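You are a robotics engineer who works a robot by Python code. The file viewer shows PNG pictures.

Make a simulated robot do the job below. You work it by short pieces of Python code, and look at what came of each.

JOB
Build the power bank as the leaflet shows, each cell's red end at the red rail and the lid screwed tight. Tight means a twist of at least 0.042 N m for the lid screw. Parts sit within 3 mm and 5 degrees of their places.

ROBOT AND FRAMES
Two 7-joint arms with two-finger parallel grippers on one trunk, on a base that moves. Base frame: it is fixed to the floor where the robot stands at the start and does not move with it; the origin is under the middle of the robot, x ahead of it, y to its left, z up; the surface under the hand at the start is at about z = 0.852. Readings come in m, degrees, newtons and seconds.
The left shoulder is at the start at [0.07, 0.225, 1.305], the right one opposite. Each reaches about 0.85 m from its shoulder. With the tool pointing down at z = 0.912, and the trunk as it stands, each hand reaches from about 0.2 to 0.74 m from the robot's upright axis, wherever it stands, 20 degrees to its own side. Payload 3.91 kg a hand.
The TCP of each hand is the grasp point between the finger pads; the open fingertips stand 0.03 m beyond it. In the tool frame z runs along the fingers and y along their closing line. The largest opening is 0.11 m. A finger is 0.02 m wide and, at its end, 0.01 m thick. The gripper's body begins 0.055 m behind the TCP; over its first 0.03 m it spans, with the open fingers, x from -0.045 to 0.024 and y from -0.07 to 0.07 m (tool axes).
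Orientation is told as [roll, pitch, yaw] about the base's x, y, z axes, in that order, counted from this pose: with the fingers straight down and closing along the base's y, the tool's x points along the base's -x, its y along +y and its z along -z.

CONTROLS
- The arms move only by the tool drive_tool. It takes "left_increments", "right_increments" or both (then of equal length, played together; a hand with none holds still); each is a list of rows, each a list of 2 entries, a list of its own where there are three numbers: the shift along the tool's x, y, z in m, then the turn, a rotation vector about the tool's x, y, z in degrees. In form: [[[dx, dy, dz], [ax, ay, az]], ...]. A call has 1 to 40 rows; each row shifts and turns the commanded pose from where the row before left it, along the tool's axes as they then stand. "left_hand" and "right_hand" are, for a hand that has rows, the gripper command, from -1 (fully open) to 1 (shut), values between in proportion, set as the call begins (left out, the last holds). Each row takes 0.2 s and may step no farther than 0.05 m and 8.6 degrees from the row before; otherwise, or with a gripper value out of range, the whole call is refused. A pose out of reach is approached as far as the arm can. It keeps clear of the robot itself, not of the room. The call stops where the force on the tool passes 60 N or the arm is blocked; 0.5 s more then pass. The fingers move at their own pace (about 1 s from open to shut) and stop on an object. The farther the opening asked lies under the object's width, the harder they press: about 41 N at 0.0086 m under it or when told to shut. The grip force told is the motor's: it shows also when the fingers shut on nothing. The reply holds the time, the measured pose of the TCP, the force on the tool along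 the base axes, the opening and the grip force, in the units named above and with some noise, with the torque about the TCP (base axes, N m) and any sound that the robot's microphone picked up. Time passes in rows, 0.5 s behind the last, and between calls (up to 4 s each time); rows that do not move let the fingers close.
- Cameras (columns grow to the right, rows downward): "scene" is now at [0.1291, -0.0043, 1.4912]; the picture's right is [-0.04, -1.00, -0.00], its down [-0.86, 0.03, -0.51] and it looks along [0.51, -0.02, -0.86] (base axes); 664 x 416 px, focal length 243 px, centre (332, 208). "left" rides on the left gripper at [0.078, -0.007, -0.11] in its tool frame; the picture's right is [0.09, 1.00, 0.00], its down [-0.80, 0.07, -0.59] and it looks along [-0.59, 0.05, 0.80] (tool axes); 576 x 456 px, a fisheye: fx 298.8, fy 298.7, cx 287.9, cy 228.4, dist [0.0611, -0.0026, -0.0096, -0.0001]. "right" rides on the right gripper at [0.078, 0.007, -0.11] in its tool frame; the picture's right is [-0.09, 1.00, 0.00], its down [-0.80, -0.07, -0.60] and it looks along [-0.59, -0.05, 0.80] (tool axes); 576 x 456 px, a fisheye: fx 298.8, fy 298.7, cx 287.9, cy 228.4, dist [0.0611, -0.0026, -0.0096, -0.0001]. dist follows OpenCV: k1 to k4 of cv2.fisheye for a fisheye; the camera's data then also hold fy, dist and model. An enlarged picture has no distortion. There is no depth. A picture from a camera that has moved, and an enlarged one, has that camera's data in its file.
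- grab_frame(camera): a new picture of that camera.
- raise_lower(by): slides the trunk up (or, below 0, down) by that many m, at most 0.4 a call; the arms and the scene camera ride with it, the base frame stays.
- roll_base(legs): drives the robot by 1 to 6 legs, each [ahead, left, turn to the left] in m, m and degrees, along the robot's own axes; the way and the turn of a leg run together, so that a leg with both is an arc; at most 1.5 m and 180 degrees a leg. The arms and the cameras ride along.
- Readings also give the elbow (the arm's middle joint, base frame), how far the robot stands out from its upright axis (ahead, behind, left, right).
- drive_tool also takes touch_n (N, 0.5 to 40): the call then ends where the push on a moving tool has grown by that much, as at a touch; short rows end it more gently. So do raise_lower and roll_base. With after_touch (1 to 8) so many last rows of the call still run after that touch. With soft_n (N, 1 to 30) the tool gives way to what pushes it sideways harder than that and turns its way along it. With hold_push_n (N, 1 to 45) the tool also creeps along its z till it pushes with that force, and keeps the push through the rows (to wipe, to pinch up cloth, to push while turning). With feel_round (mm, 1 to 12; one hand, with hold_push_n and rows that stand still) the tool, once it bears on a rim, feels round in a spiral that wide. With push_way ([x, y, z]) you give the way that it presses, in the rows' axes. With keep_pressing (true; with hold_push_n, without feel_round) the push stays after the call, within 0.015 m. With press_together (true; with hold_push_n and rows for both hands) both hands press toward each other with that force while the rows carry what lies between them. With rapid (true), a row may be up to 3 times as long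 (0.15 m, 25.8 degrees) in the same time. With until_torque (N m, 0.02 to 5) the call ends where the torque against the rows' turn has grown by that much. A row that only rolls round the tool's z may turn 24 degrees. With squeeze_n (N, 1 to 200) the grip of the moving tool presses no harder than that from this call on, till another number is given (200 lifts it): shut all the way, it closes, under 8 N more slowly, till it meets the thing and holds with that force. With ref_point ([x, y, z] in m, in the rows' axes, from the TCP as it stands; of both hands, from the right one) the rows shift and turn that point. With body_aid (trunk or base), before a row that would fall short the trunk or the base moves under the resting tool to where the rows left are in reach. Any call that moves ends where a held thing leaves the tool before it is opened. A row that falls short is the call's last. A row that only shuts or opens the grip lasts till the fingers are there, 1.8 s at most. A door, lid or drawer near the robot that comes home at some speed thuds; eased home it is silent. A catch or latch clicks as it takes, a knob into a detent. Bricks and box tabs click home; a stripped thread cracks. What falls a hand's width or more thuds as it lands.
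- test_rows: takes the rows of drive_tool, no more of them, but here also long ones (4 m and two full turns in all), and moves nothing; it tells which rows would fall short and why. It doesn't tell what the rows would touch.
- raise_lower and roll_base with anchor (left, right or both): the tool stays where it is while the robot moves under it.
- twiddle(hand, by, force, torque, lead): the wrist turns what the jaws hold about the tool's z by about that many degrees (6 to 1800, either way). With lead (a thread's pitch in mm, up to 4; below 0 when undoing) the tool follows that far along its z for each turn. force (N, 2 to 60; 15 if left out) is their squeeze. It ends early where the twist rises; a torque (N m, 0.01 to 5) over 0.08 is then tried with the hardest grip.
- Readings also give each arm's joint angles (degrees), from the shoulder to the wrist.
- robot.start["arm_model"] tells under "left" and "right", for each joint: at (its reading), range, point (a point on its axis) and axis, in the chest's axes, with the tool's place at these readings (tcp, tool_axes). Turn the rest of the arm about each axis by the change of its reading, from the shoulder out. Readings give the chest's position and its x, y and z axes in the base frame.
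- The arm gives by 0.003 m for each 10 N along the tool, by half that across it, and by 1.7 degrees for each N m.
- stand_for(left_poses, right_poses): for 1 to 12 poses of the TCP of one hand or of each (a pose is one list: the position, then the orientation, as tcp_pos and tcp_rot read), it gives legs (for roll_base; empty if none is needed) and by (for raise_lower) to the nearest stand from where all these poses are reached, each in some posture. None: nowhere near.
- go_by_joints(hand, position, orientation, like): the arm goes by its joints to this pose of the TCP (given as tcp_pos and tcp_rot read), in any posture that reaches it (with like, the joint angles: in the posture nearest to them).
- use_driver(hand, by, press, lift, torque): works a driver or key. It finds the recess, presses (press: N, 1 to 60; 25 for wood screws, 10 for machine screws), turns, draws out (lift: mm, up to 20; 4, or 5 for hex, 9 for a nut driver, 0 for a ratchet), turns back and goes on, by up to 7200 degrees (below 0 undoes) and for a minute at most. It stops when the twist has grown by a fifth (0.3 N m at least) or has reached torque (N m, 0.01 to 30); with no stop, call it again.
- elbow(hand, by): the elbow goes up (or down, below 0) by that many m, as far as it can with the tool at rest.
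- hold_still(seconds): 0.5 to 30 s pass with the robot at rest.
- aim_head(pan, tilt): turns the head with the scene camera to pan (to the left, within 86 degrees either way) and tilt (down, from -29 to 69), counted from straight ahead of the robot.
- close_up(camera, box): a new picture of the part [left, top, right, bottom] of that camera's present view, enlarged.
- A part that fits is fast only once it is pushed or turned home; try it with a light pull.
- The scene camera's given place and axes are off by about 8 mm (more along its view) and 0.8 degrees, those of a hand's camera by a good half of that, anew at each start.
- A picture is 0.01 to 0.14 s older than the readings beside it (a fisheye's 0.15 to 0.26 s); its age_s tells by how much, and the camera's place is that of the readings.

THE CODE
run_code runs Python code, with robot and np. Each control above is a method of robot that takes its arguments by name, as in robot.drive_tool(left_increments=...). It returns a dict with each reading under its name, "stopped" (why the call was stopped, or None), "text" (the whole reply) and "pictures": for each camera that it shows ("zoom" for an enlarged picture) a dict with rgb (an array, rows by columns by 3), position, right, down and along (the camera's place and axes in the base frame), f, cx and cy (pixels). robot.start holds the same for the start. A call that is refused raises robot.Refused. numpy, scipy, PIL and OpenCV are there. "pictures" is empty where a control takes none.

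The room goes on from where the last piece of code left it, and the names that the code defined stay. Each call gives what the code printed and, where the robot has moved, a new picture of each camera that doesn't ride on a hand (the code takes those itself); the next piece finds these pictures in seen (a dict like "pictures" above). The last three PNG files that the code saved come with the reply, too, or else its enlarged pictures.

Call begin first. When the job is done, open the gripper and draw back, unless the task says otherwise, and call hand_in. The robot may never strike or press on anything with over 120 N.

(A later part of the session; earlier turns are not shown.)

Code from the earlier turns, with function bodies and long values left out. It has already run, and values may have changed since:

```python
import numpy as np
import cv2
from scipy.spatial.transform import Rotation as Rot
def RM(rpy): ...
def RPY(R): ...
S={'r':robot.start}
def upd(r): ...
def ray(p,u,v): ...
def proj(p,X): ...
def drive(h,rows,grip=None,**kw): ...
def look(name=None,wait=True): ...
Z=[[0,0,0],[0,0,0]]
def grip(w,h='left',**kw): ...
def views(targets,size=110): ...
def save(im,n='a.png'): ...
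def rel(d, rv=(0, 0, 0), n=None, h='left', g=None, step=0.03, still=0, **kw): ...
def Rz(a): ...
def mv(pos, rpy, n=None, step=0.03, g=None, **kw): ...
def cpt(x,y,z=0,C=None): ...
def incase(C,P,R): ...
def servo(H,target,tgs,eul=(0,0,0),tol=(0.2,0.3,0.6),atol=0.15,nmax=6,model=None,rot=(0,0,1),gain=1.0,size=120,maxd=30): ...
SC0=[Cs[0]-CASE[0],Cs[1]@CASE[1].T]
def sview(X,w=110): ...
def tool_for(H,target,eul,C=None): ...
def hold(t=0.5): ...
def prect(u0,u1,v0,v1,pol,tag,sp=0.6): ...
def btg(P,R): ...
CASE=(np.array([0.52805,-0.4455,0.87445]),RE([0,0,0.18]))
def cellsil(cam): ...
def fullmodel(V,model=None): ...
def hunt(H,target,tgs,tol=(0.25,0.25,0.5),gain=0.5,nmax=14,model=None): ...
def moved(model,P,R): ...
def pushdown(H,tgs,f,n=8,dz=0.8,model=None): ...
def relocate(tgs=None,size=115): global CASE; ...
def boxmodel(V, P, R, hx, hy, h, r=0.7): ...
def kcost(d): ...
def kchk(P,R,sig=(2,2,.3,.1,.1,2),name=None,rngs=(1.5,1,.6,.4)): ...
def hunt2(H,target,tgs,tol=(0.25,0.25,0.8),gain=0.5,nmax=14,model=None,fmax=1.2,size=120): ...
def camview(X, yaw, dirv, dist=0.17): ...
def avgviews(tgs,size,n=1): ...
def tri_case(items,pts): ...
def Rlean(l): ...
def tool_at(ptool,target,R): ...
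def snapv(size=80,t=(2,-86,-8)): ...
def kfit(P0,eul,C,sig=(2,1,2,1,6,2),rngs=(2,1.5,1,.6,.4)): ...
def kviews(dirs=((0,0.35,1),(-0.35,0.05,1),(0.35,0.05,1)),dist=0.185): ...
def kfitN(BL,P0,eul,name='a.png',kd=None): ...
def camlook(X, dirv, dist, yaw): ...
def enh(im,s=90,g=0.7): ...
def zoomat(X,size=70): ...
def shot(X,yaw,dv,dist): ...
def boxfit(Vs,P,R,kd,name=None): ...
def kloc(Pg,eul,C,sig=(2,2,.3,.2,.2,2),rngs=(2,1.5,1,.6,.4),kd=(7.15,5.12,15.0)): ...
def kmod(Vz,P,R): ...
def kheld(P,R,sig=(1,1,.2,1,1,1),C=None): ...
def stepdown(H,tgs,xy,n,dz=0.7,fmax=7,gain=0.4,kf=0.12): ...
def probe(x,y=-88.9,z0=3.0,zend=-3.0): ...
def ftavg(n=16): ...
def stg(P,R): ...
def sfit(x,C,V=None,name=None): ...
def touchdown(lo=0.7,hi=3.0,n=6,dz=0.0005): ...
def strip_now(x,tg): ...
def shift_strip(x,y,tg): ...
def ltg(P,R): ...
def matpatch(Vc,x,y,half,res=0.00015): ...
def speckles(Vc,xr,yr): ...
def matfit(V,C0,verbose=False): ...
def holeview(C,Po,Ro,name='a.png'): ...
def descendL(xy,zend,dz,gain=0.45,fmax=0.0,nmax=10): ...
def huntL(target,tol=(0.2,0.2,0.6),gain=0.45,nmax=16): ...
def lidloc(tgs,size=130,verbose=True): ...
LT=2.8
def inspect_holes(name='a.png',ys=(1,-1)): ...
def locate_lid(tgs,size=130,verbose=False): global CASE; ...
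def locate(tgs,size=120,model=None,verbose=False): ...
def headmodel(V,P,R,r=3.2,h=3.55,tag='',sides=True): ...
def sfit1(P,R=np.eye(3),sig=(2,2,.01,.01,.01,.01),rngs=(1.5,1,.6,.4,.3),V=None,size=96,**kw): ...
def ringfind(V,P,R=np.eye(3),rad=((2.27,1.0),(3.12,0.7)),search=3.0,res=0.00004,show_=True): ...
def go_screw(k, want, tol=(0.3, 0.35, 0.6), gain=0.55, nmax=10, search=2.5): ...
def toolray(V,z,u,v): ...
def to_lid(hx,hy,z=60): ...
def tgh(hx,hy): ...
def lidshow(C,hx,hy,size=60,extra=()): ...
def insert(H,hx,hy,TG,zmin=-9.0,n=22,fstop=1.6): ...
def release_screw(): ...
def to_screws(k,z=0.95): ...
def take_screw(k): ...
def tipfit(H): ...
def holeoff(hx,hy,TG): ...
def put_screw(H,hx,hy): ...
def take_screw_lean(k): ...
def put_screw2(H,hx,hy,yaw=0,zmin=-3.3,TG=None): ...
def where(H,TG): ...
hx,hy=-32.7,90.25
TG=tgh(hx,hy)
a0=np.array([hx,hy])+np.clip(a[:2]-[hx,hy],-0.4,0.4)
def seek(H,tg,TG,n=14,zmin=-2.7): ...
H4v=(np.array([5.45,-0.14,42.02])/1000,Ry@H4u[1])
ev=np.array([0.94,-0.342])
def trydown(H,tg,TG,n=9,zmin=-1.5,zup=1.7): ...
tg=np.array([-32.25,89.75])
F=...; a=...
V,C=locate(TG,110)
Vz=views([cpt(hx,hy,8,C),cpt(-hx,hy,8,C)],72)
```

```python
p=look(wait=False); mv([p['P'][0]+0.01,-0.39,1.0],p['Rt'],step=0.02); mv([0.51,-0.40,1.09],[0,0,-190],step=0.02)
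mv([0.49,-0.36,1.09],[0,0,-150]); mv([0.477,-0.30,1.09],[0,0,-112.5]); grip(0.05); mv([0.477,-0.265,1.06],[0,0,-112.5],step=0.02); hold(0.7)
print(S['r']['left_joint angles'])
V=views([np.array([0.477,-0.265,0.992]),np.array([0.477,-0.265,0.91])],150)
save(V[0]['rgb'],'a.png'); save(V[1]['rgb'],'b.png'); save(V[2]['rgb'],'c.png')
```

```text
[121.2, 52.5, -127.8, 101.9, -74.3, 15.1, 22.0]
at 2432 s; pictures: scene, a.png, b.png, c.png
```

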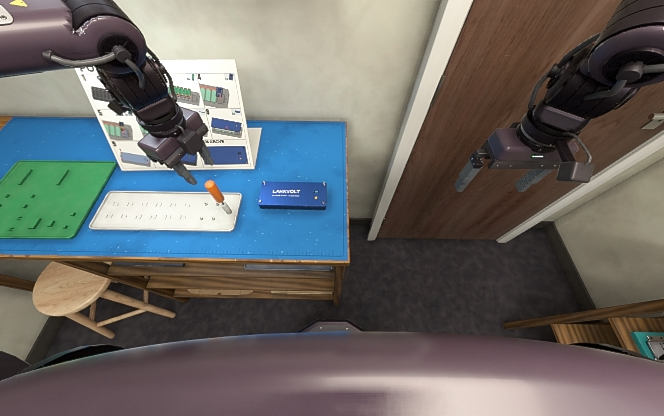

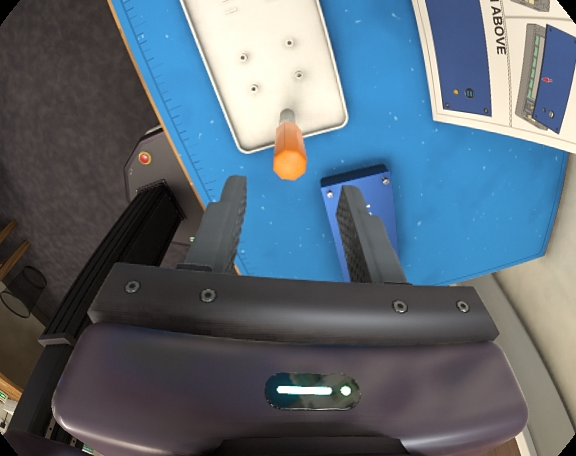

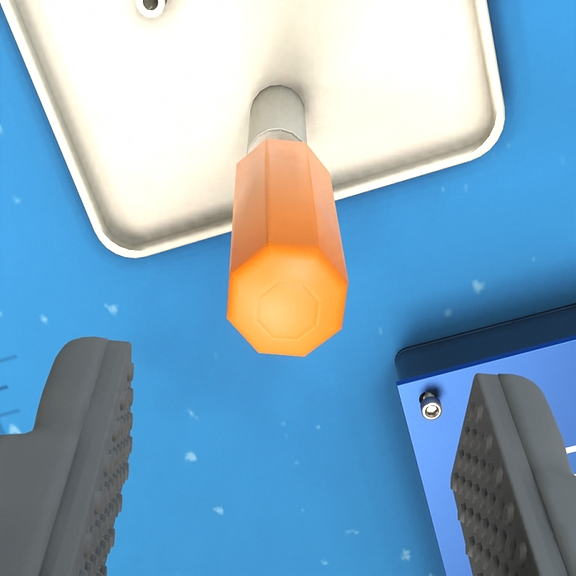

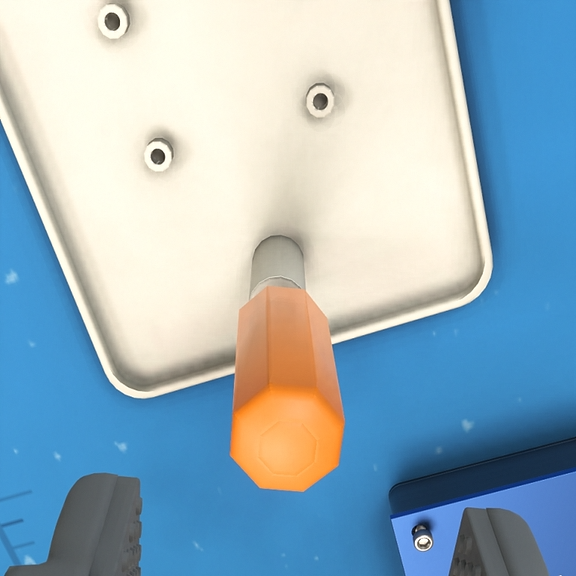

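```python
DV=[]
for yw in (-112.5,-67.5,-22.5):
    mv([0.477,-0.265,1.045],[0,0,yw],step=0.02); hold(0.7)
    V=views([np.array([0.477,-0.265,0.95])],190); DV.append(V[1])
for yw in (-112.5,-157.5,-202.5):
    mv([0.477,-0.265,1.045],[0,0,yw],step=0.02); hold(0.7)
    if yw!=-112.5: V=views([np.array([0.477,-0.265,0.95])],190); DV.append(V[1])
mv([0.477,-0.265,1.045],[0,0,-112.5],step=0.02); hold(0.5)
save(np.hstack([v['rgb'][:,140:440] for v in DV]),'a.png')
```

```text
at 2455 s; pictures: scene, a.png
```

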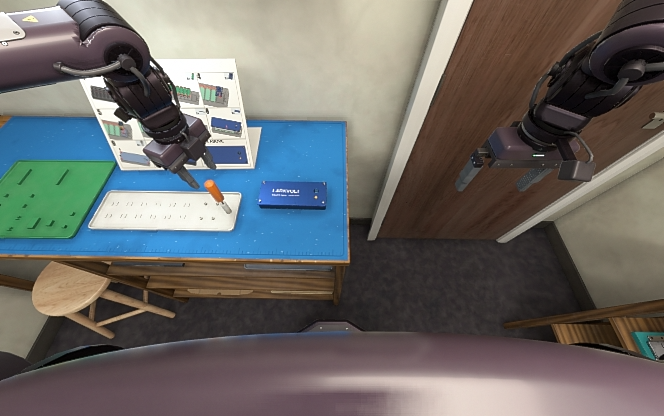

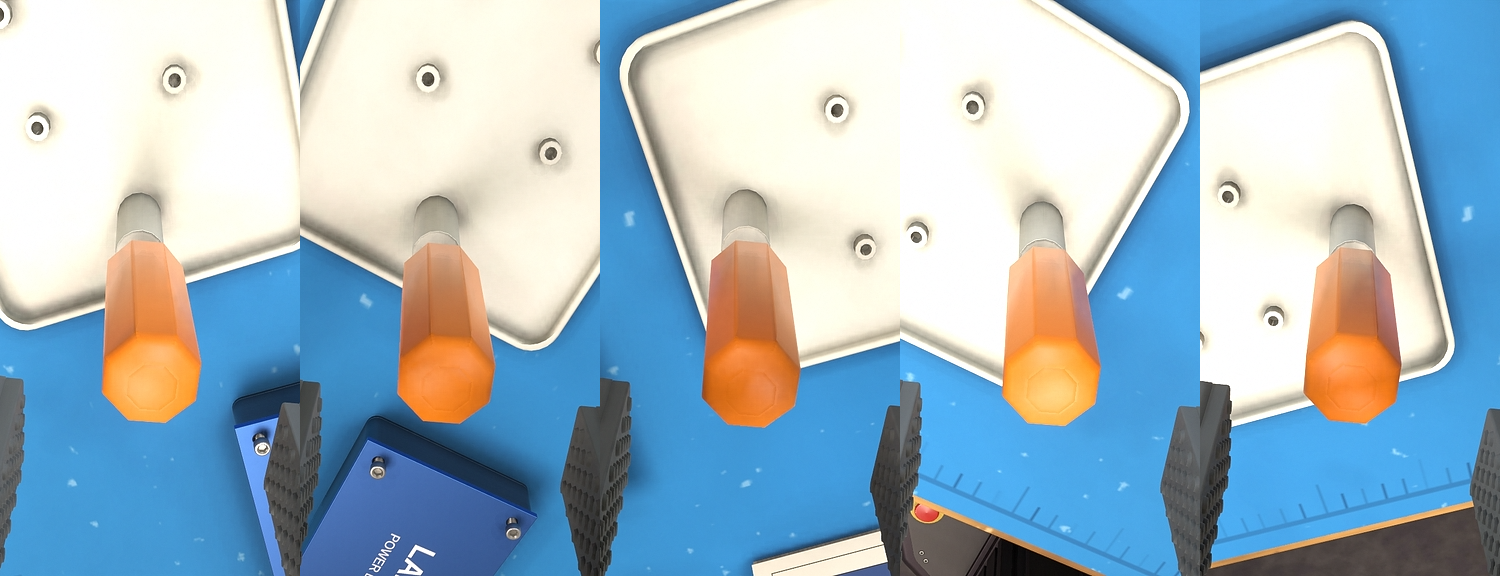

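```python
from scipy.optimize import least_squares
def omask(im):
    im=im.astype(np.float32); m=((im[...,0]-im[...,2])>55).astype(np.uint8)
    m=cv2.morphologyEx(m,cv2.MORPH_OPEN,np.ones((3,3),np.uint8)); n,l,st,c=cv2.connectedComponentsWithStats(m); k=1+st[1:,4].argmax(); return (l==k).astype(np.uint8)
def prism(x):
    Rr=Rot.from_rotvec([x[3],x[4],0]).as_matrix()@Rz(np.degrees(x[5])); t=np.radians(np.arange(8)*45); ring=np.c_[np.cos(t),np.sin(t),0*t]*x[6]
    return x[:3]+np.vstack([ring,ring-[0,0,x[7]]])@Rr.T
from scipy.spatial import ConvexHull
cs=[max(cv2.findContours(omask(v['rgb']),cv2.RETR_EXTERNAL,cv2.CHAIN_APPROX_NONE)[0],key=len)[::3,0].astype(float) for v in DV]
def res(x):
    out=[]
    for v,c in zip(DV,cs):
        h=ConvexHull(proj(v,prism(x))); out.append((c@h.equations[:,:2].T+h.equations[:,2]).max(1)+0.5)
    return np.concatenate(out)
s=least_squares(res,np.array([0.477,-0.265,0.992,0,0,0,0.012,0.072]),x_scale=[.001,.001,.001,.01,.01,.01,.001,.001],loss='soft_l1'); DRV=s.x
print((s.x[:3]*1000).round(1),np.degrees(s.x[3:6]).round(2),(s.x[6:]*1000).round(2),np.abs(s.fun).mean())
Vs=sview(np.array([0.70,-0.12,0.97])+SC0[0],130); save(Vs[0]['rgb'],'c.png')
```

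```text
[ 477.2 -265.4  990.4] [ 0.58  0.95 -1.07] [11.71 67.83] 1.9803796809298908
at 2455 s; pictures: c.png
```

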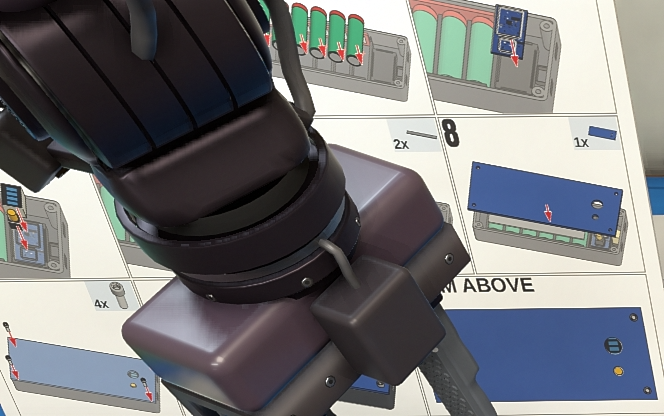

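```python
def drvfit(x0,size=190):
    V=views([x0[:3]-[0,0,0.035]],size); v=V[1]
    c=max(cv2.findContours(omask(v['rgb']),cv2.RETR_EXTERNAL,cv2.CHAIN_APPROX_NONE)[0],key=len)[::2,0].astype(float)
    def r(y):
        x=x0.copy(); x[:6]+=y; h=ConvexHull(proj(v,prism(x)))
        return np.r_[(c@h.equations[:,:2].T+h.equations[:,2]).max(1)+0.5, y/np.array([.003,.003,.0003,.01,.01,.03])*3]
    s=least_squares(r,np.zeros(6),x_scale=[.001,.001,.001,.01,.01,.01],loss='soft_l1'); x=x0.copy(); x[:6]+=s.x
    p=V[0]; top=p['Rt'].T@(x[:3]-p['P'])*1000; ax=p['Rt'].T@(prism(x)[8:].mean(0)-x[:3]); ax/=ax[2]
    print('top in tool',top.round(2),'axis',(ax[:2]*57.3).round(2),'x',(x[:3]*1000).round(1),np.degrees(x[3:6]).round(2),'res',np.abs(s.fun[:-6]).mean().round(2),S['r']['left_mean force'])
    return x,V
x,V=drvfit(DRV)
mv([x[0],x[1],1.025],[0,0,-113.5],step=0.01); hold(0.6); x,V=drvfit(DRV)
save(V[1]['rgb'],'a.png')
```

```text
top in tool [-1.37 -0.85 54.48] axis [ 0.29 -1.01] x [ 477.6 -265.7  990.6] [ 0.49  0.9  -1.19] res 0.48 [0.07, -0.28, -0.22]
top in tool [ 0.27  0.47 35.15] axis [ 0.29 -0.94] x [ 476.8 -265.5  990.6] [ 0.45  0.89 -1.13] res 0.45 [-0.04, 0.13, 0.0]
at 2457 s; pictures: scene, a.png
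```

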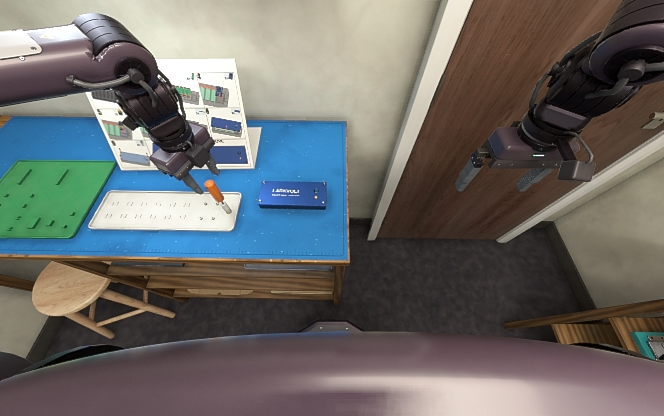

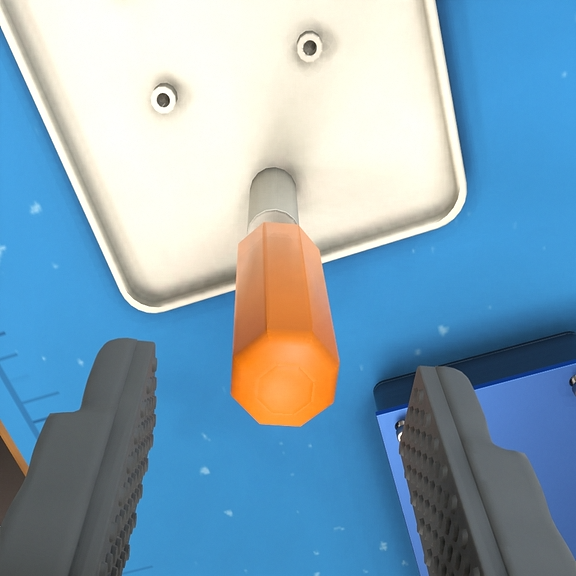

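```python
Rd=Rot.from_rotvec([x[3],x[4],0]).as_matrix()@RM([0,0,-112.5+np.degrees(x[5])])
grip(0.036); mv(x[:3]+Rd@[0,0,-0.005],Rd,step=0.008); hold(0.6); x1,V=drvfit(x,230); save(V[1]['rgb'],'a.png')
mv(x1[:3]+Rd@[0,0,0.020],Rd,step=0.006); hold(0.6)
V=views([x1[:3]-[0,0,0.04]],230); save(V[1]['rgb'],'b.png'); p=V[0]; print(p['Rt'].T@(x1[:3]-p['P'])*1000,S['r']['left_mean force'])
```

```text
top in tool [-0.52 -0.81  4.93] axis [0.34 0.12] x [ 477.1 -264.6  991.5] [0.51 0.86 0.22] res 0.44 [0.17, 0.0, -0.33]
[  0.6167   1.0736 -21.217 ] [-0.12, 0.12, -0.45]
at 2464 s; pictures: scene, a.png, b.png
```

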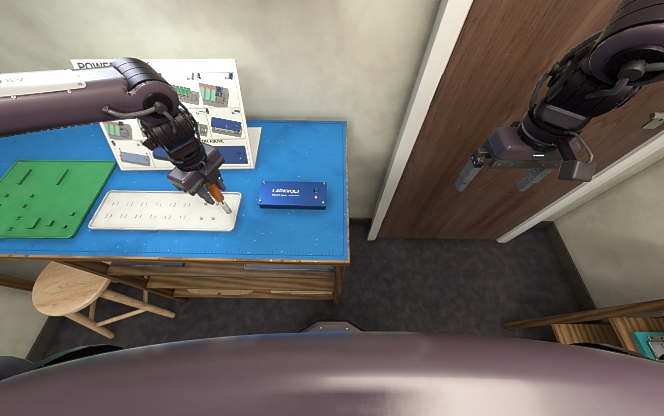

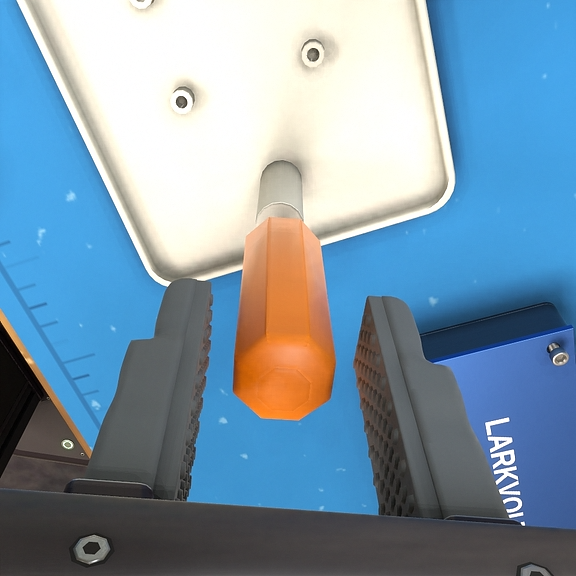

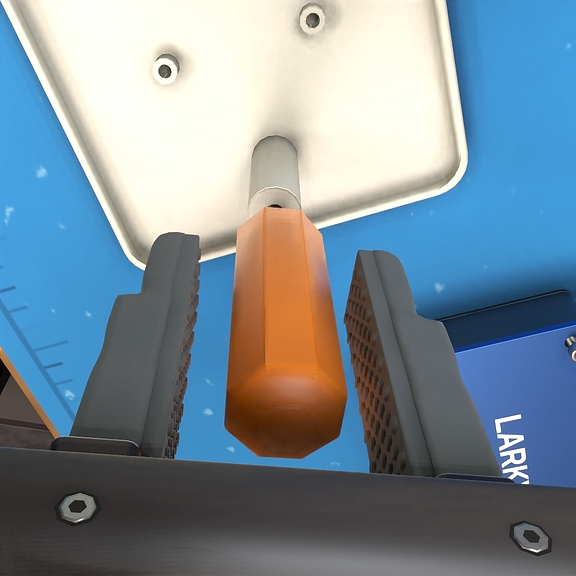

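```python
for i in range(5):
    x2,V=drvfit(x1,230); p=V[0]; mid=p['Rt'].T@(x2[:3]+(prism(x2)[8:].mean(0)-x2[:3])*0.35-p['P'])*1000; print(mid.round(2))
    if abs(mid[0])<0.35 and abs(mid[1])<0.5: break
    rel(p['Rt']@np.r_[mid[:2]*0.5,0]/1000)
PICKV=V
drive('left',[Z],1.0,squeeze_n=8); hold(0.5); print(S['r']['left_opening'],S['r']['left_mean force'])
drive('left',[Z,Z],1.0,squeeze_n=200); hold(0.6); print(S['r']['left_opening'],S['r']['left_grip_force'],S['r']['left_mean force'])
x3,V=drvfit(x2,230); PICK=(V[0]['P'].copy(),V[0]['Rt'].copy()); PICKV2=V; PICKJ=S['r']['left_joint angles']; print(PICK[0],RPY(PICK[1]),PICKJ); save(V[1]['rgb'],'a.png')
```

```text
top in tool [  0.66   1.01 -20.55] axis [-0.89  0.  ] x [ 477.  -264.6  990.8] [-0.6   1.14  0.12] res 1.97 [0.04, 0.05, 0.16]
[0.29 1.01 3.19]
top in tool [  0.83   0.99 -20.77] axis [-0.93 -0.01] x [ 477.1 -264.5  991. ] [-0.63  1.17  0.13] res 1.94 [0.1, -0.23, 0.48]
[0.44 0.99 2.97]
top in tool [  0.88   0.82 -21.05] axis [-1.23 -0.01] x [ 476.4 -264.1  989.9] [-0.92  1.31 -0.03] res 2.68 [-0.26, -0.08, 0.18]
[0.37 0.81 2.69]
top in tool [  0.65   0.73 -21.21] axis [-0.89 -0.04] x [ 476.4 -264.2  990.4] [-0.59  1.2   0.18] res 2.2 [-0.01, 0.13, -0.31]
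[0.29 0.71 2.53]
top in tool [  0.02  -0.2  -20.59] axis [-1.03 -0.04] x [ 477.2 -264.1  990.6] [-0.66  1.23  0.06] res 2.26 [0.04, 0.25, 0.08]
[-0.4  -0.22  3.14]
0.0234 [-0.17, -0.04, 0.03]
0.0227 38.7 [-0.97, 0.23, -0.41]
top in tool [  0.7   -0.26 -21.43] axis [-0.84 -0.1 ] x [ 477.4 -264.8  991.3] [-0.44  1.12  0.2 ] res 2.35 [-1.32, -0.06, -0.07]
[ 0.4771 -0.2654  0.9698] [  -0.6942   -0.139  -113.4581] [105.8, 51.9, -125.0, 97.6, -67.0, 6.7, 19.5]
at 2473 s; pictures: scene, a.png
```

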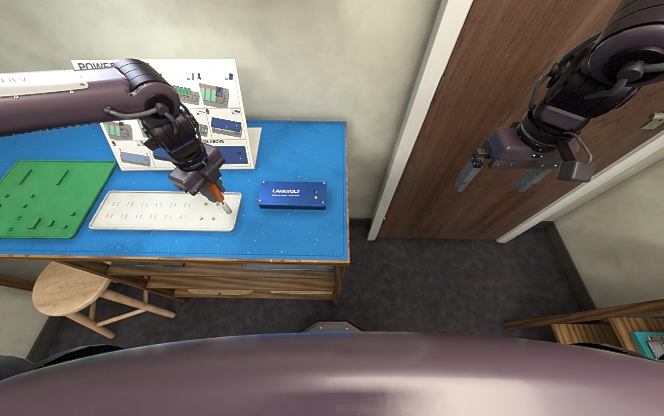

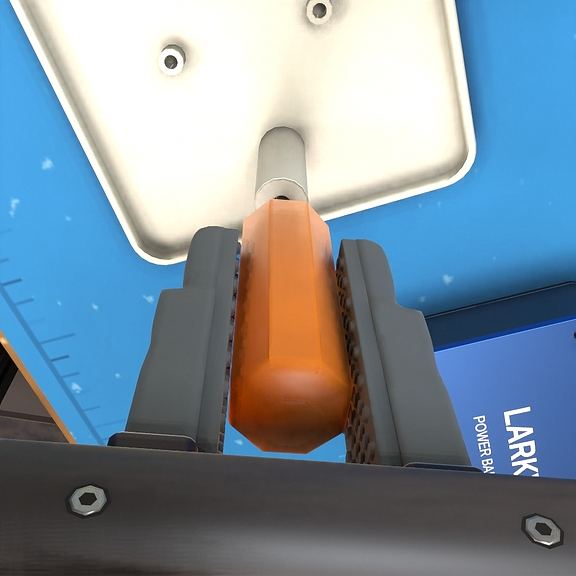

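```python
OUT=[]
for i in range(7):
    r=drive('left',[[[0,0,-0.002],[0,0,0]]]*4+[Z,Z]); 
    p=look(); V=views([np.array([0.476,-0.2645,0.901])],96); OUT.append(V); print(i,(p['P']*1000).round(1),S['r']['left_mean force'])
    if r['stopped'] or np.linalg.norm(S['r']['left_mean force'])>6: break
save(np.hstack([v[1]['rgb'][100:500,188:388] for v in OUT]),'a.png'); save(OUT[-1][1]['rgb'],'b.png')
```

```text
0 [ 476.7 -265.7  977.3] [-0.33, 0.51, -0.14]
1 [ 476.3 -265.5  986.3] [-0.29, -0.39, -0.45]
2 [ 476.9 -266.2  994. ] [-0.63, -0.1, -0.14]
3 [ 476.9 -265.9 1000.1] [-0.04, -0.04, -0.21]
4 [ 476.9 -264.6 1010.1] [-0.04, 0.31, -0.46]
5 [ 477.8 -265.7 1017.7] [0.04, 0.06, -0.52]
6 [ 478.2 -266.7 1025.6] [0.09, -0.39, -0.3]
at 2489 s; pictures: scene, a.png, b.png
```

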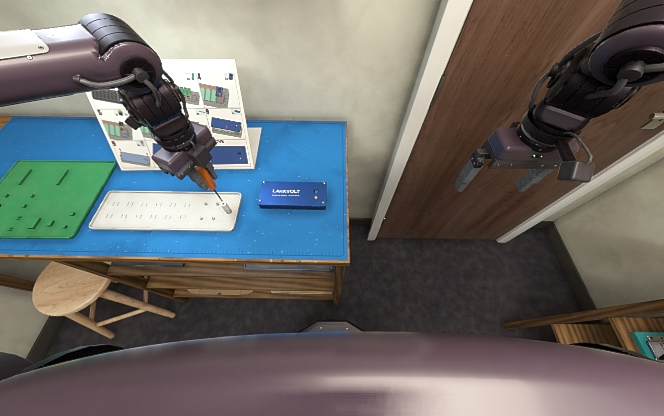

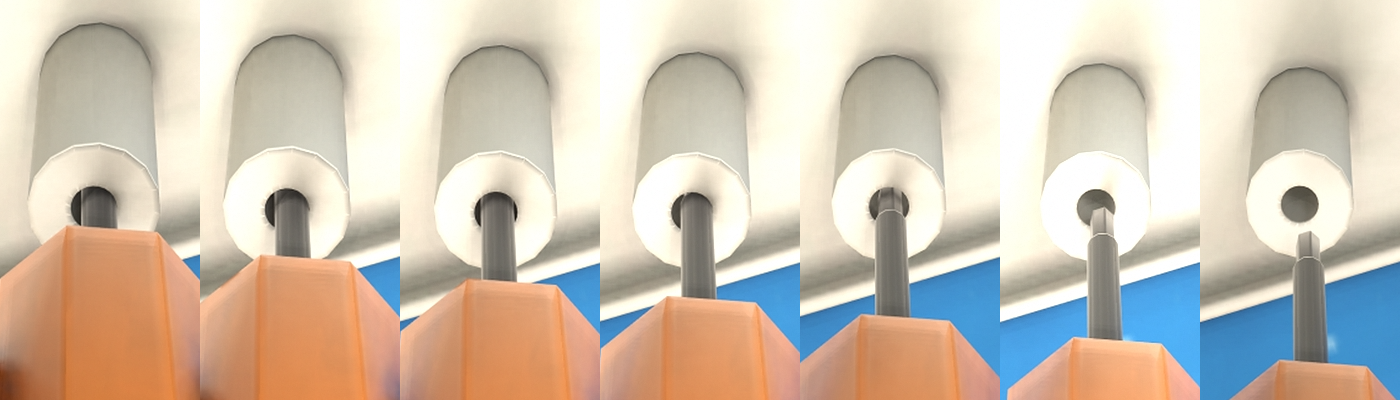

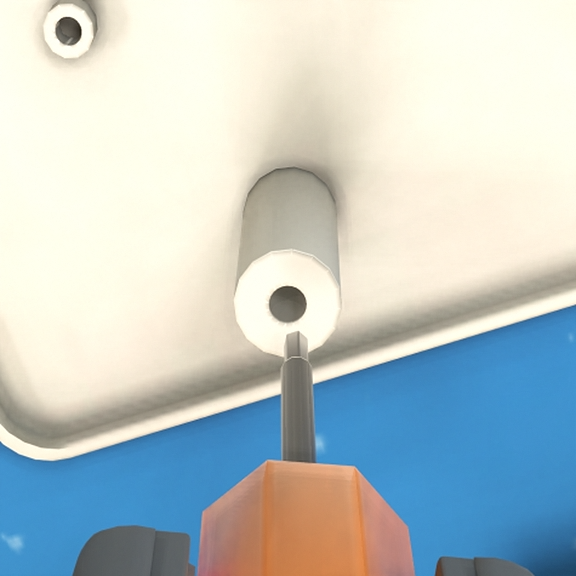

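```python
p=look(); V=views([p['P']+p['Rt']@np.array([0,0,0.108])],72); v=V[1]; save(v['rgb'],'a.png')
for z in (100,105,110,112,114):
    print(z,proj(v,V[0]['P']+V[0]['Rt']@np.array([0,0,z/1000])).round(1),proj(v,V[0]['P']+V[0]['Rt']@np.array([0.0015,0,z/1000])).round(1))
c=v['rgb'][200:360,208:368]; save(cv2.resize(c,(800,800),interpolation=cv2.INTER_CUBIC),'b.png')
```

```text
100 [[285. 325.]] [[286.6 310.9]]
105 [[284.5 307.3]] [[286.1 293.5]]
110 [[284.  290.3]] [[285.6 276.6]]
112 [[283.8 283.6]] [[285.4 270.1]]
114 [[283.6 277.1]] [[285.2 263.6]]
at 2490 s; pictures: scene, a.png, b.png
```

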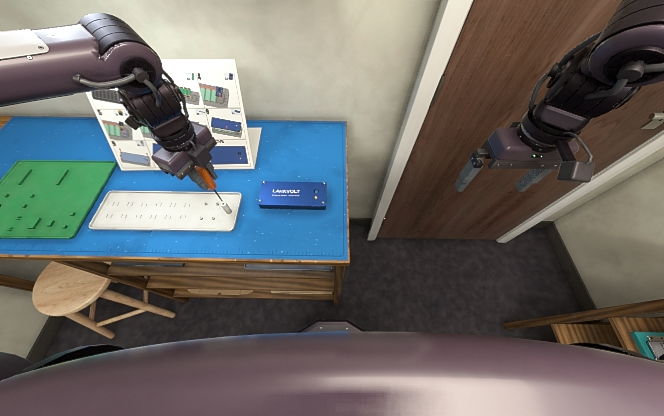

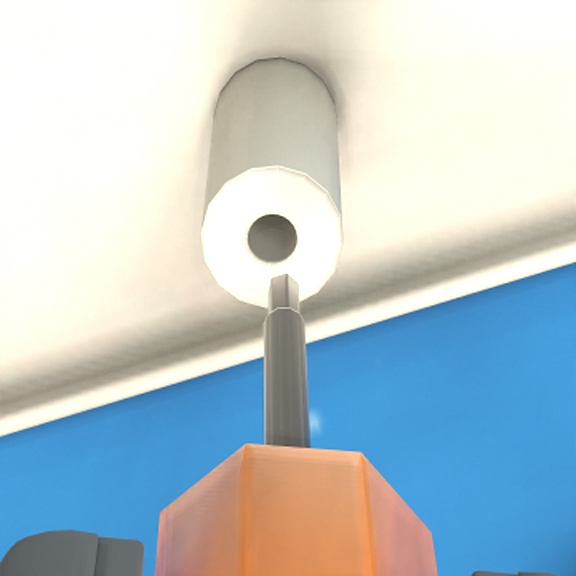

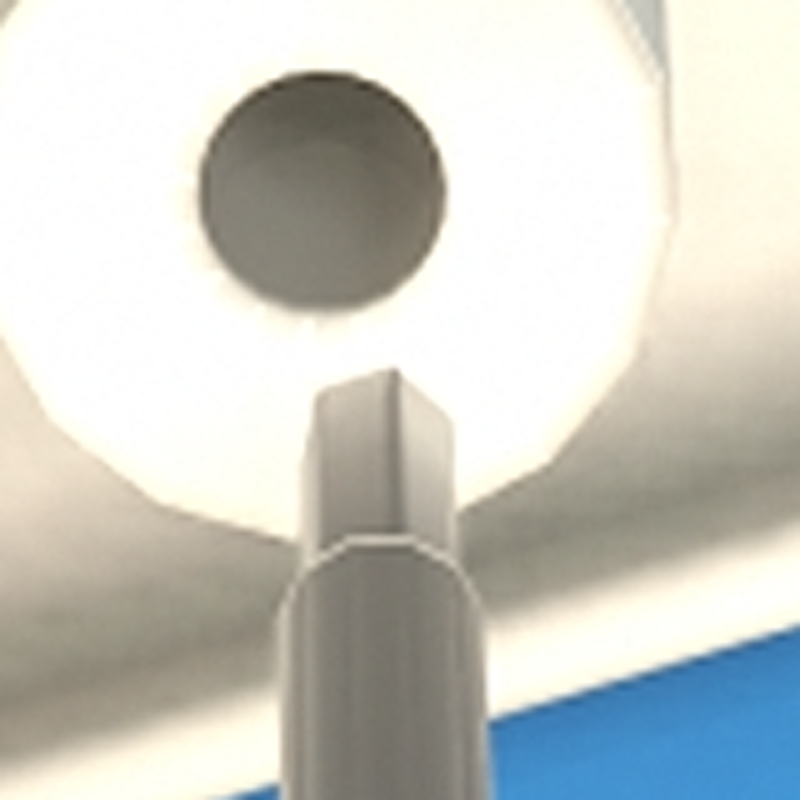

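```python
o,d=ray(v,284.3,289.0); Pt,Rt=V[0]['P'],V[0]['Rt']; TO,TD=Rt.T@(o-Pt),Rt.T@d
def tipat(z): return TO+TD*(z/1000-TO[2])/TD[2]
print(tipat(110.4)*1000,tipat(112)*1000)
HD=(tipat(111.5),RM([0,0,-90]).T)
rel([0,0,0.015],n=2); mv([0.50,-0.33,1.04],[0,0,-100],step=0.02)
P,R=tool_for(HD,(0,70,25),(0,0,0)); mv([P[0],P[1],1.035],R,step=0.02); mv(P,R,step=0.01); hold(0.7)
TGL=[(32.7,90.25,3),(-32.7,90.25,3),(0,40,3),(-26,50,3),(32.7,50,3),(0,-68,3)]
V,C=locate(TGL,100); p=V[0]; print(incase(C,p['P']+p['Rt']@HD[0],p['Rt']@HD[1]),(C[0]-CASE[0])*1000,S['r']['left_joint angles']); save(V[0]['rgb'],'a.png'); save(V[1]['rgb'],'b.png')
```

```text
[ -0.0013   0.0387 110.4   ] [ -0.5819   0.1208 112.    ]
(array([ 0.29, 69.99, 26.48]), array([ 0.13, -0.21, -0.28])) [ 0.8144  0.1775 -0.4592] [105.4, 33.2, -118.4, 89.1, -70.1, 12.6, 53.8]
at 2496 s; pictures: scene, a.png, b.png
```

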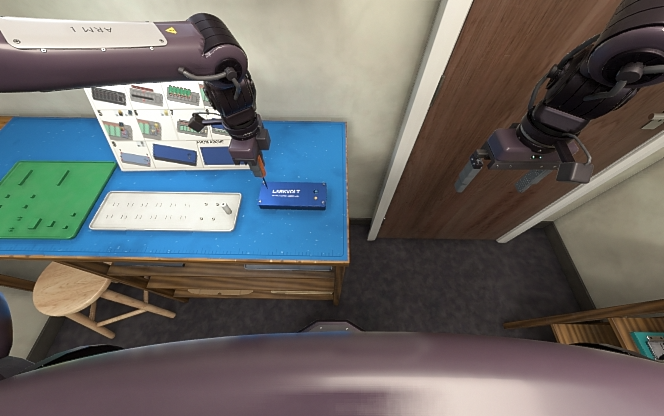

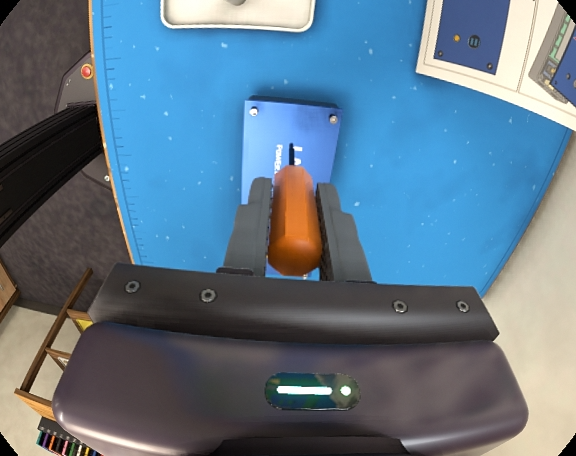

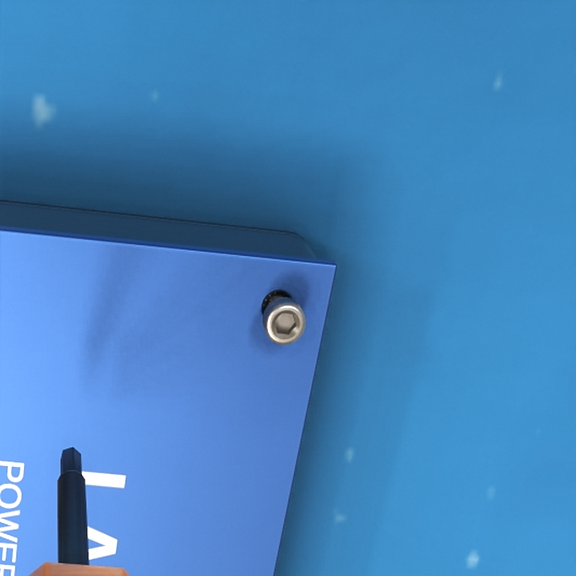

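```python
TGL=[(32.7,90.25,3),(-32.7,90.25,3),(-30,40,3),(30,40,3)]
rel([0,0.012,-0.017],step=0.005); a,F,C=where(HD,TGL)
for i in range(10):
    rel([0,0,-0.0009]); a,F,C=where(HD,TGL)
    if F[2]>1.0: break
p=look(); V=views([p['P']+p['Rt']@HD[0]],72); save(V[1]['rgb'],'a.png')
```

```text
[ 0.6  82.09  9.64] [ 0.1 -0.1 -0.3] [ 0.13  0.07 -0.26]
[ 0.25 81.03  7.78] [ 0.1 -0.2 -0.3] [ 0.19  0.25 -0.72]
[ 0.25 81.07  7.86] [ 0.1 -0.2 -0.3] [-0.08 -0.08 -0.57]
[ 0.58 80.62  7.28] [ 0.  -0.2 -0.2] [-0.02 -0.28 -0.05]
[ 1.08 80.59  5.77] [ 0.1 -0.2 -0.2] [ 0.12  0.35 -0.34]
[ 0.94 80.67  5.65] [-0.  -0.4 -0.2] [ 0.34 -0.69  1.64]
at 2503 s; pictures: scene, a.png
```

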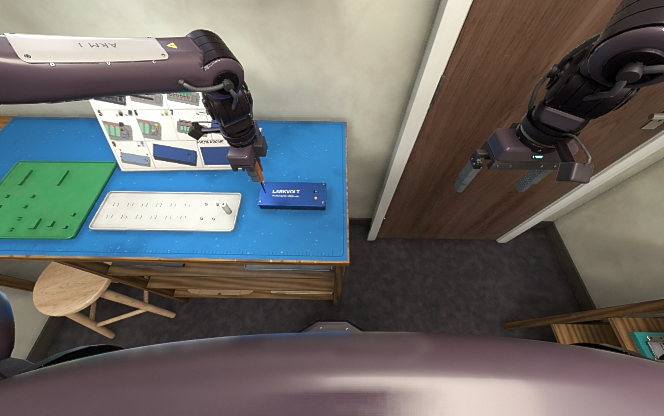

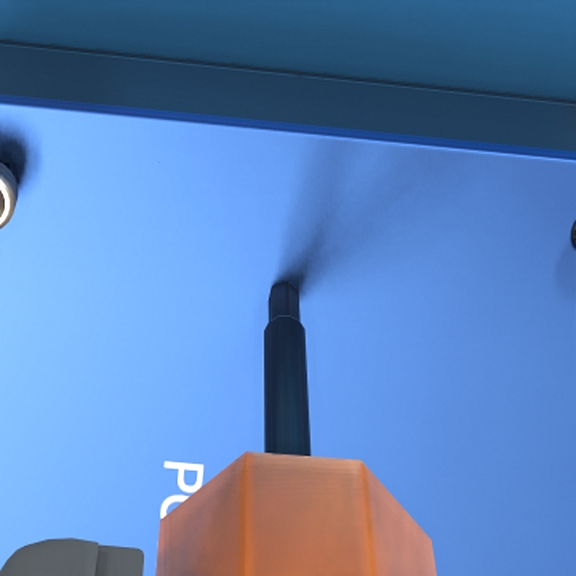

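```python
HD=(tipat(114.3),RM([0,0,-90]).T); print(HD[0]*1000)
rel([0,0,0.016],n=4)
def headpos(hx,hy,z,C,V=None,search=1.5):
    X=cpt(hx,hy,z,C); Vq=views([X],72); P,im,q=ringfind(Vq,X,C[1],search=search); a=incase(C,P,C[1])[0]; print('head',a.round(2),round(q,2)); return a,im,Vq
def tg2(hx,hy): return [(hx,hy,3),(-hx,hy,3),(-30,hy*0.45,3),(30,hy*0.45,3)]
def over(hx,hy,zh=10.3,eul=(0,0,0)):
    TG=tg2(hx,hy); P,R=tool_for(HD,(hx,hy,zh+9),eul); p=look(wait=False)
    zt=max(p['P'][2],P[2]+0.004)
    if zt-p['P'][2]>0.002: mv([p['P'][0],p['P'][1],zt],p['Rt'],step=0.008)
    mv([P[0],P[1],zt],R,step=0.02); mv(P,R,step=0.008); hold(0.7)
    V,C=locate(TG,100); a,im,Vq=headpos(hx,hy,zh,C); a[:2]=np.array([hx,hy])+np.clip(a[:2]-[hx,hy],-.8,.8)
    servo(HD,(a[0],a[1],zh+4),TG,eul=eul,rot=(1,1,0),gain=0.6,atol=0.5,nmax=7,tol=(0.45,0.45,0.9),size=100)
    Vq=views([cpt(hx,hy,zh,C)],72); save(Vq[1]['rgb'],'a.png'); save(im,'b.png'); return a
a=over(-32.7,90.25)
```

```text
[ -1.4165   0.2386 114.3   ]
head [-31.78  89.53  10.3 ] 1.68
0 obj [-31.53  91.79  19.38] [-0.   -0.28 -0.26] case dev [ 0.   0.1 -0.4] F [0.16, -0.06, -0.44]
1 obj [-31.3   90.36  17.38] [-0.02 -0.24 -0.28] case dev [-0.2  0.2 -0.6] F [0.14, -0.17, -0.26]
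2 obj [-32.5   89.7   14.53] [-0.02 -0.29 -0.29] case dev [ 0.5  0.1 -0.3] F [-0.26, 0.1, -0.39]
3 obj [-32.18  89.32  15.91] [ 0.01 -0.27 -0.3 ] case dev [-0.3  0.3 -0.1] F [0.36, -0.11, -0.41]
4 obj [-32.03  90.05  15.24] [ 0.01 -0.25 -0.34] case dev [-0.5  0.2 -0.2] F [-0.01, 0.11, -0.8]
5 obj [-31.77  89.53  14.08] [ 0.05 -0.27 -0.25] case dev [-0.2 -0.4 -0.3] F [0.35, 0.19, -0.1]
at 2514 s; pictures: scene, a.png, b.png
```

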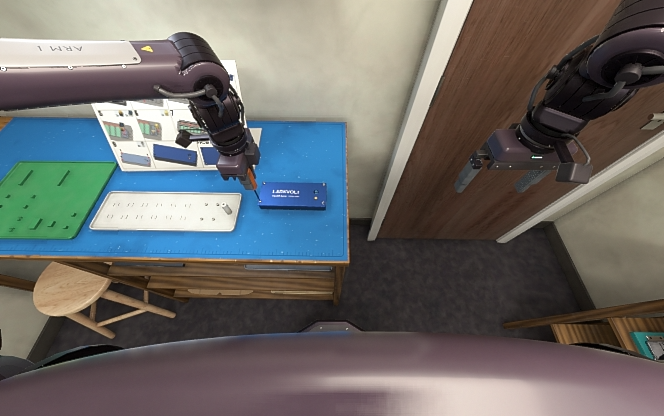

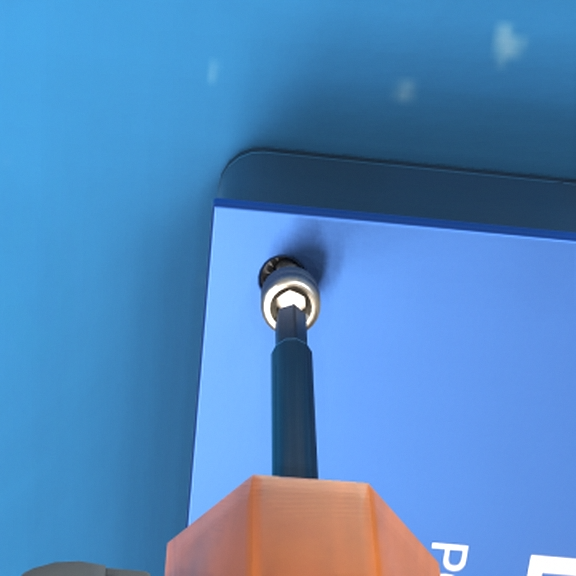

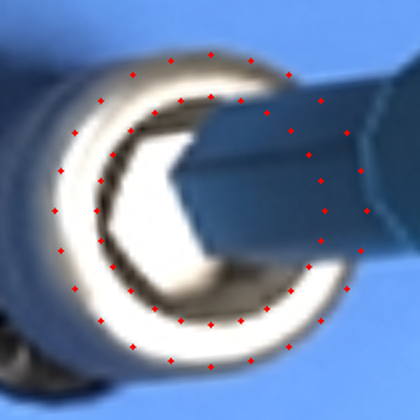

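```python
r=upd(robot.use_driver(hand='left',by=360,press=10,lift=5,torque=0.06)); print(r['text'])
a,F,C=where(HD,tg2(-32.7,90.25)); print((C[0]-CASE[0])*1000)
Vq=views([cpt(-32.7,90.25,8,C)],72); save(Vq[1]['rgb'],'a.png'); save(Vq[0]['rgb'],'b.png')
```

```text
clock: 2555.2
left_tcp_pos: [0.497, -0.3572, 0.9968]
left_tcp_rot: [-0.2, 0.2, 95.3]
left_ft_force: [1.4, 0.2, 0.4]
left_wrist_torque: [-0.1, -0.12, -0.01]
left_opening: 0.0226
left_grip_force: 38.3
left_joint angles: [120.1, 29.6, -143.2, 100.5, -48.9, 18.8, -110.0]
left_elbow: [0.3041, -0.2052, 1.4294]
right_tcp_pos: [0.4158, -0.8715, 1.1057]
right_tcp_rot: [0.1, 0.0, 1.0]
right_ft_force: [0.4, -0.2, 0.0]
right_wrist_torque: [-0.03, 0.0, 0.03]
right_opening: 0.1103
right_grip_force: 0.0
right_joint angles: [-25.7, 130.7, 21.7, 121.5, -61.1, 24.9, 145.0]
right_elbow: [0.1813, -1.0155, 1.4816]
trunk travel left (down, up): [-0.804, 0.136]
robot x, y, heading: [-0.0007, -0.5701, 0.9]
stands out: [0.557, 0.265, 0.441, 0.53]
chest position: [0.0054, -0.574, 1.3071]
chest axes: [[0.9999, 0.0164, -0.0042], [-0.0164, 0.9999, 0.0007], [0.0042, -0.0006, 1.0]]
head pan, tilt: [0.0, 59.1]
turned: 358.0
[-32.4   90.64   8.58] [   0.4    0.1 -174.8] [ 1.6  -0.71  0.25]
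[-0.3839  0.084   0.0443]
at 2556 s; pictures: scene, a.png, b.png
```

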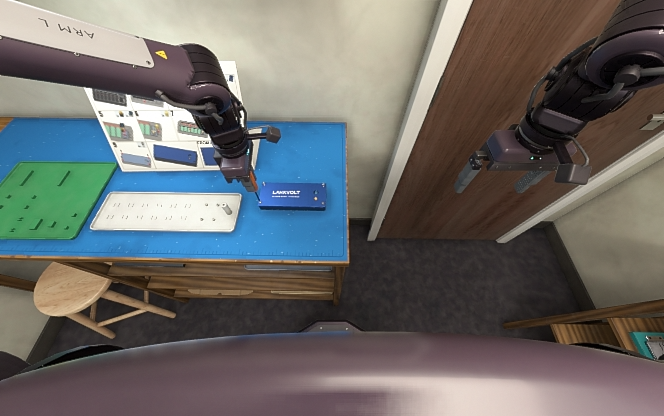

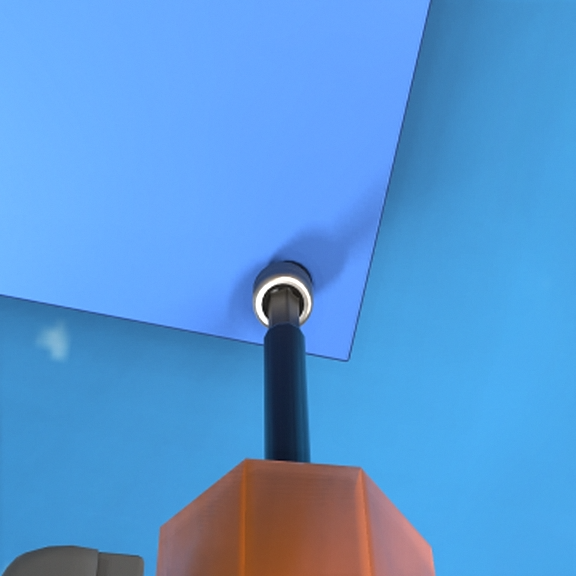

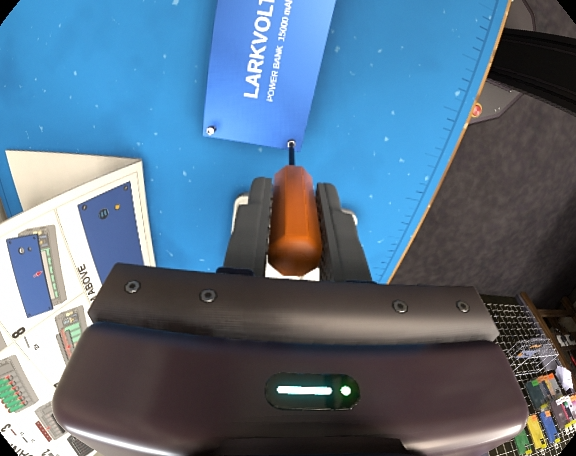

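```python
def drv(by,tq=0.06,press=10):
    t0=S['r']['clock']; r=upd(robot.use_driver(hand='left',by=by,press=press,lift=5,torque=tq)); L=r['text'].split('\n')
    k=[i for i,l in enumerate(L) if l.startswith('head pan')][0]
    print('dt',round(r['clock']-t0,1),'stopped:',r['stopped'],'|',L[k+1:],[l for l in L[:k] if not l.split(':')[0].startswith(('left','right','clock','trunk','robot','stands','chest'))],r['left_tcp_pos'],r['left_tcp_rot'],r['left_joint angles'][-1],r['left_ft_force'],r['left_wrist_torque']); return r
r=drv(1800)
a,F,C=where(HD,tg2(-32.7,90.25)); print((C[0]-CASE[0])*1000)
Vq=views([cpt(-32.7,90.25,8,C)],72); save(Vq[1]['rgb'],'a.png')
```

```text
dt 54.0 stopped: None | ['turned: 714.0'] [] [0.4955, -0.3576, 1.0012] [-0.6, 0.4, 71.8] -135.4 [-0.7, -0.8, -0.5] [-0.01, -0.01, 0.0]
[-31.66  91.09  12.49] [  0.6   0.4 161.2] [-0.16  0.21 -0.59]
[-1.2087  0.1368  0.3517]
at 2611 s; pictures: scene, a.png
```

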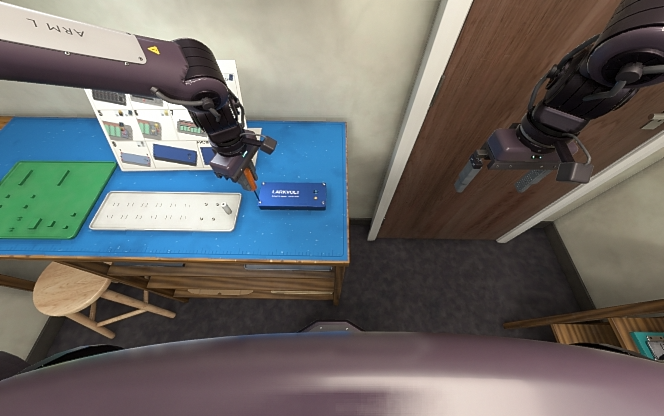

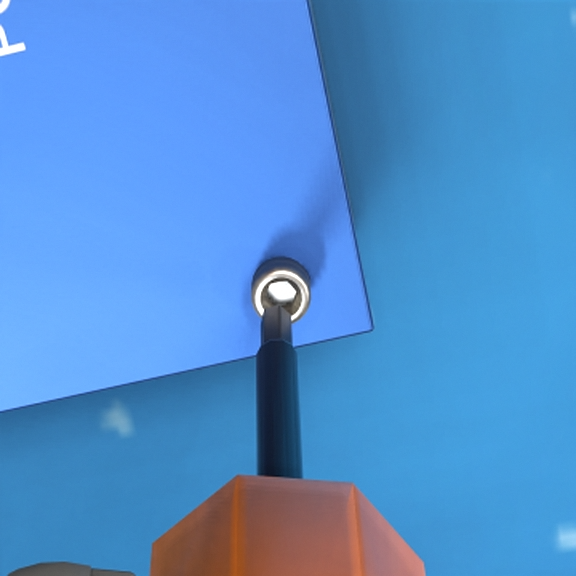

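```python
def recentre(hx,hy,z,nmax=4):
    TG=tg2(hx,hy); V,C=locate(TG,100); p=V[0]; a,e=incase(C,p['P']+p['Rt']@HD[0],p['Rt']@HD[1])
    if a[2]<z-1.5: rel([0,0,(z-a[2])/1000],n=4)
    servo(HD,(hx,hy,z),TG,eul=(0,0,e[2]),rot=(1,1,0),gain=0.6,atol=0.6,nmax=nmax,tol=(0.6,0.6,1.0),size=100)
def shot(hx,hy,fn='a.png',z=7):
    a,F,C=where(HD,tg2(hx,hy)); print('case',(C[0]*1000).round(1),RPY(C[1]).round(2))
    Vq=views([cpt(hx,hy,z,C)],72); save(Vq[1]['rgb'],fn)
recentre(-32.7,90.25,12.3); r=drv(1800); shot(-32.7,90.25)
```

```text
0 obj [-31.5   90.95  12.12] [  0.64   0.39 161.24] case dev [-0.5  0.1  0.4] F [0.11, 0.29, -0.39]
1 obj [-33.11  88.81  11.79] [ -0.14   0.01 161.22] case dev [ 0.2 -0.  -0.2] F [0.13, 0.34, -0.15]
2 obj [-32.35  90.69  12.62] [ -0.13  -0.02 161.24] case dev [ 0.3  0.6 -0.1] F [-0.08, 0.09, -0.27]
dt 72.3 stopped: None | ['turned: 752.0'] [] [0.4928, -0.3566, 0.9979] [-0.1, 0.2, 72.3] -131.6 [1.0, -0.4, -1.0] [0.03, 0.0, -0.06]
[-33.17  90.88  11.29] [  0.4   0.1 161.4] [-0.47 -0.21 -0.21]
case [ 527.2 -447.   873.1] [-179.99    0.2  -179.26]
at 2688 s; pictures: scene, a.png
```

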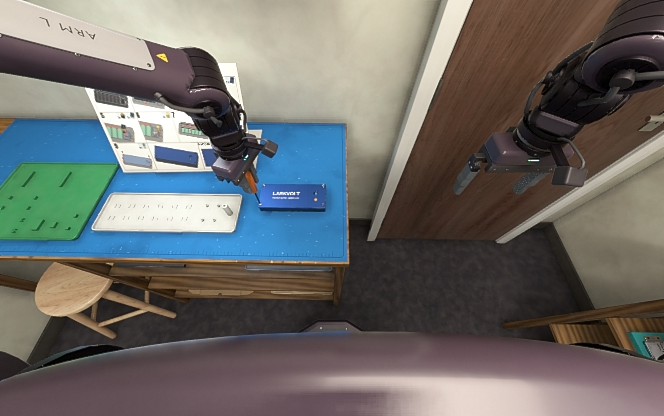

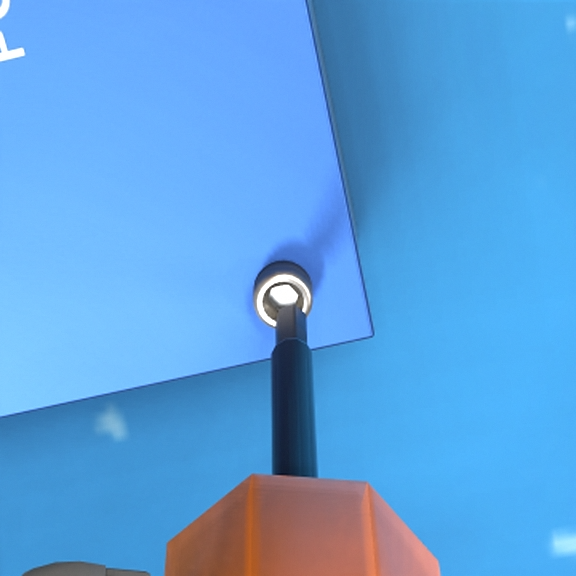

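```python
recentre(-32.7,90.25,11.0); r=drv(720); shot(-32.7,90.25)
```

```text
0 obj [-33.17  90.94  11.14] [  0.4    0.11 161.45] case dev [-0.1  0.  -0.3] F [0.06, 0.13, -0.49]
1 obj [-33.15  90.17  11.3 ] [ -0.11  -0.05 161.46] case dev [ 0.   0.3 -0.1] F [0.04, 0.35, -0.12]
dt 28.4 stopped: the twist has grown | ['turned: 186.0', 'stopped: the twist has grown'] [] [0.4945, -0.3568, 0.9927] [0.1, -0.2, 79.9] -125.5 [-0.1, 0.3, 1.9] [-0.02, 0.01, 0.0]
[-32.42  90.48   4.58] [  0.   -0.1 169.2] [-0.09 -0.08  1.81]
case [ 526.8 -446.   873.2] [-179.98    0.19 -179.31]
at 2719 s; pictures: scene, a.png
```

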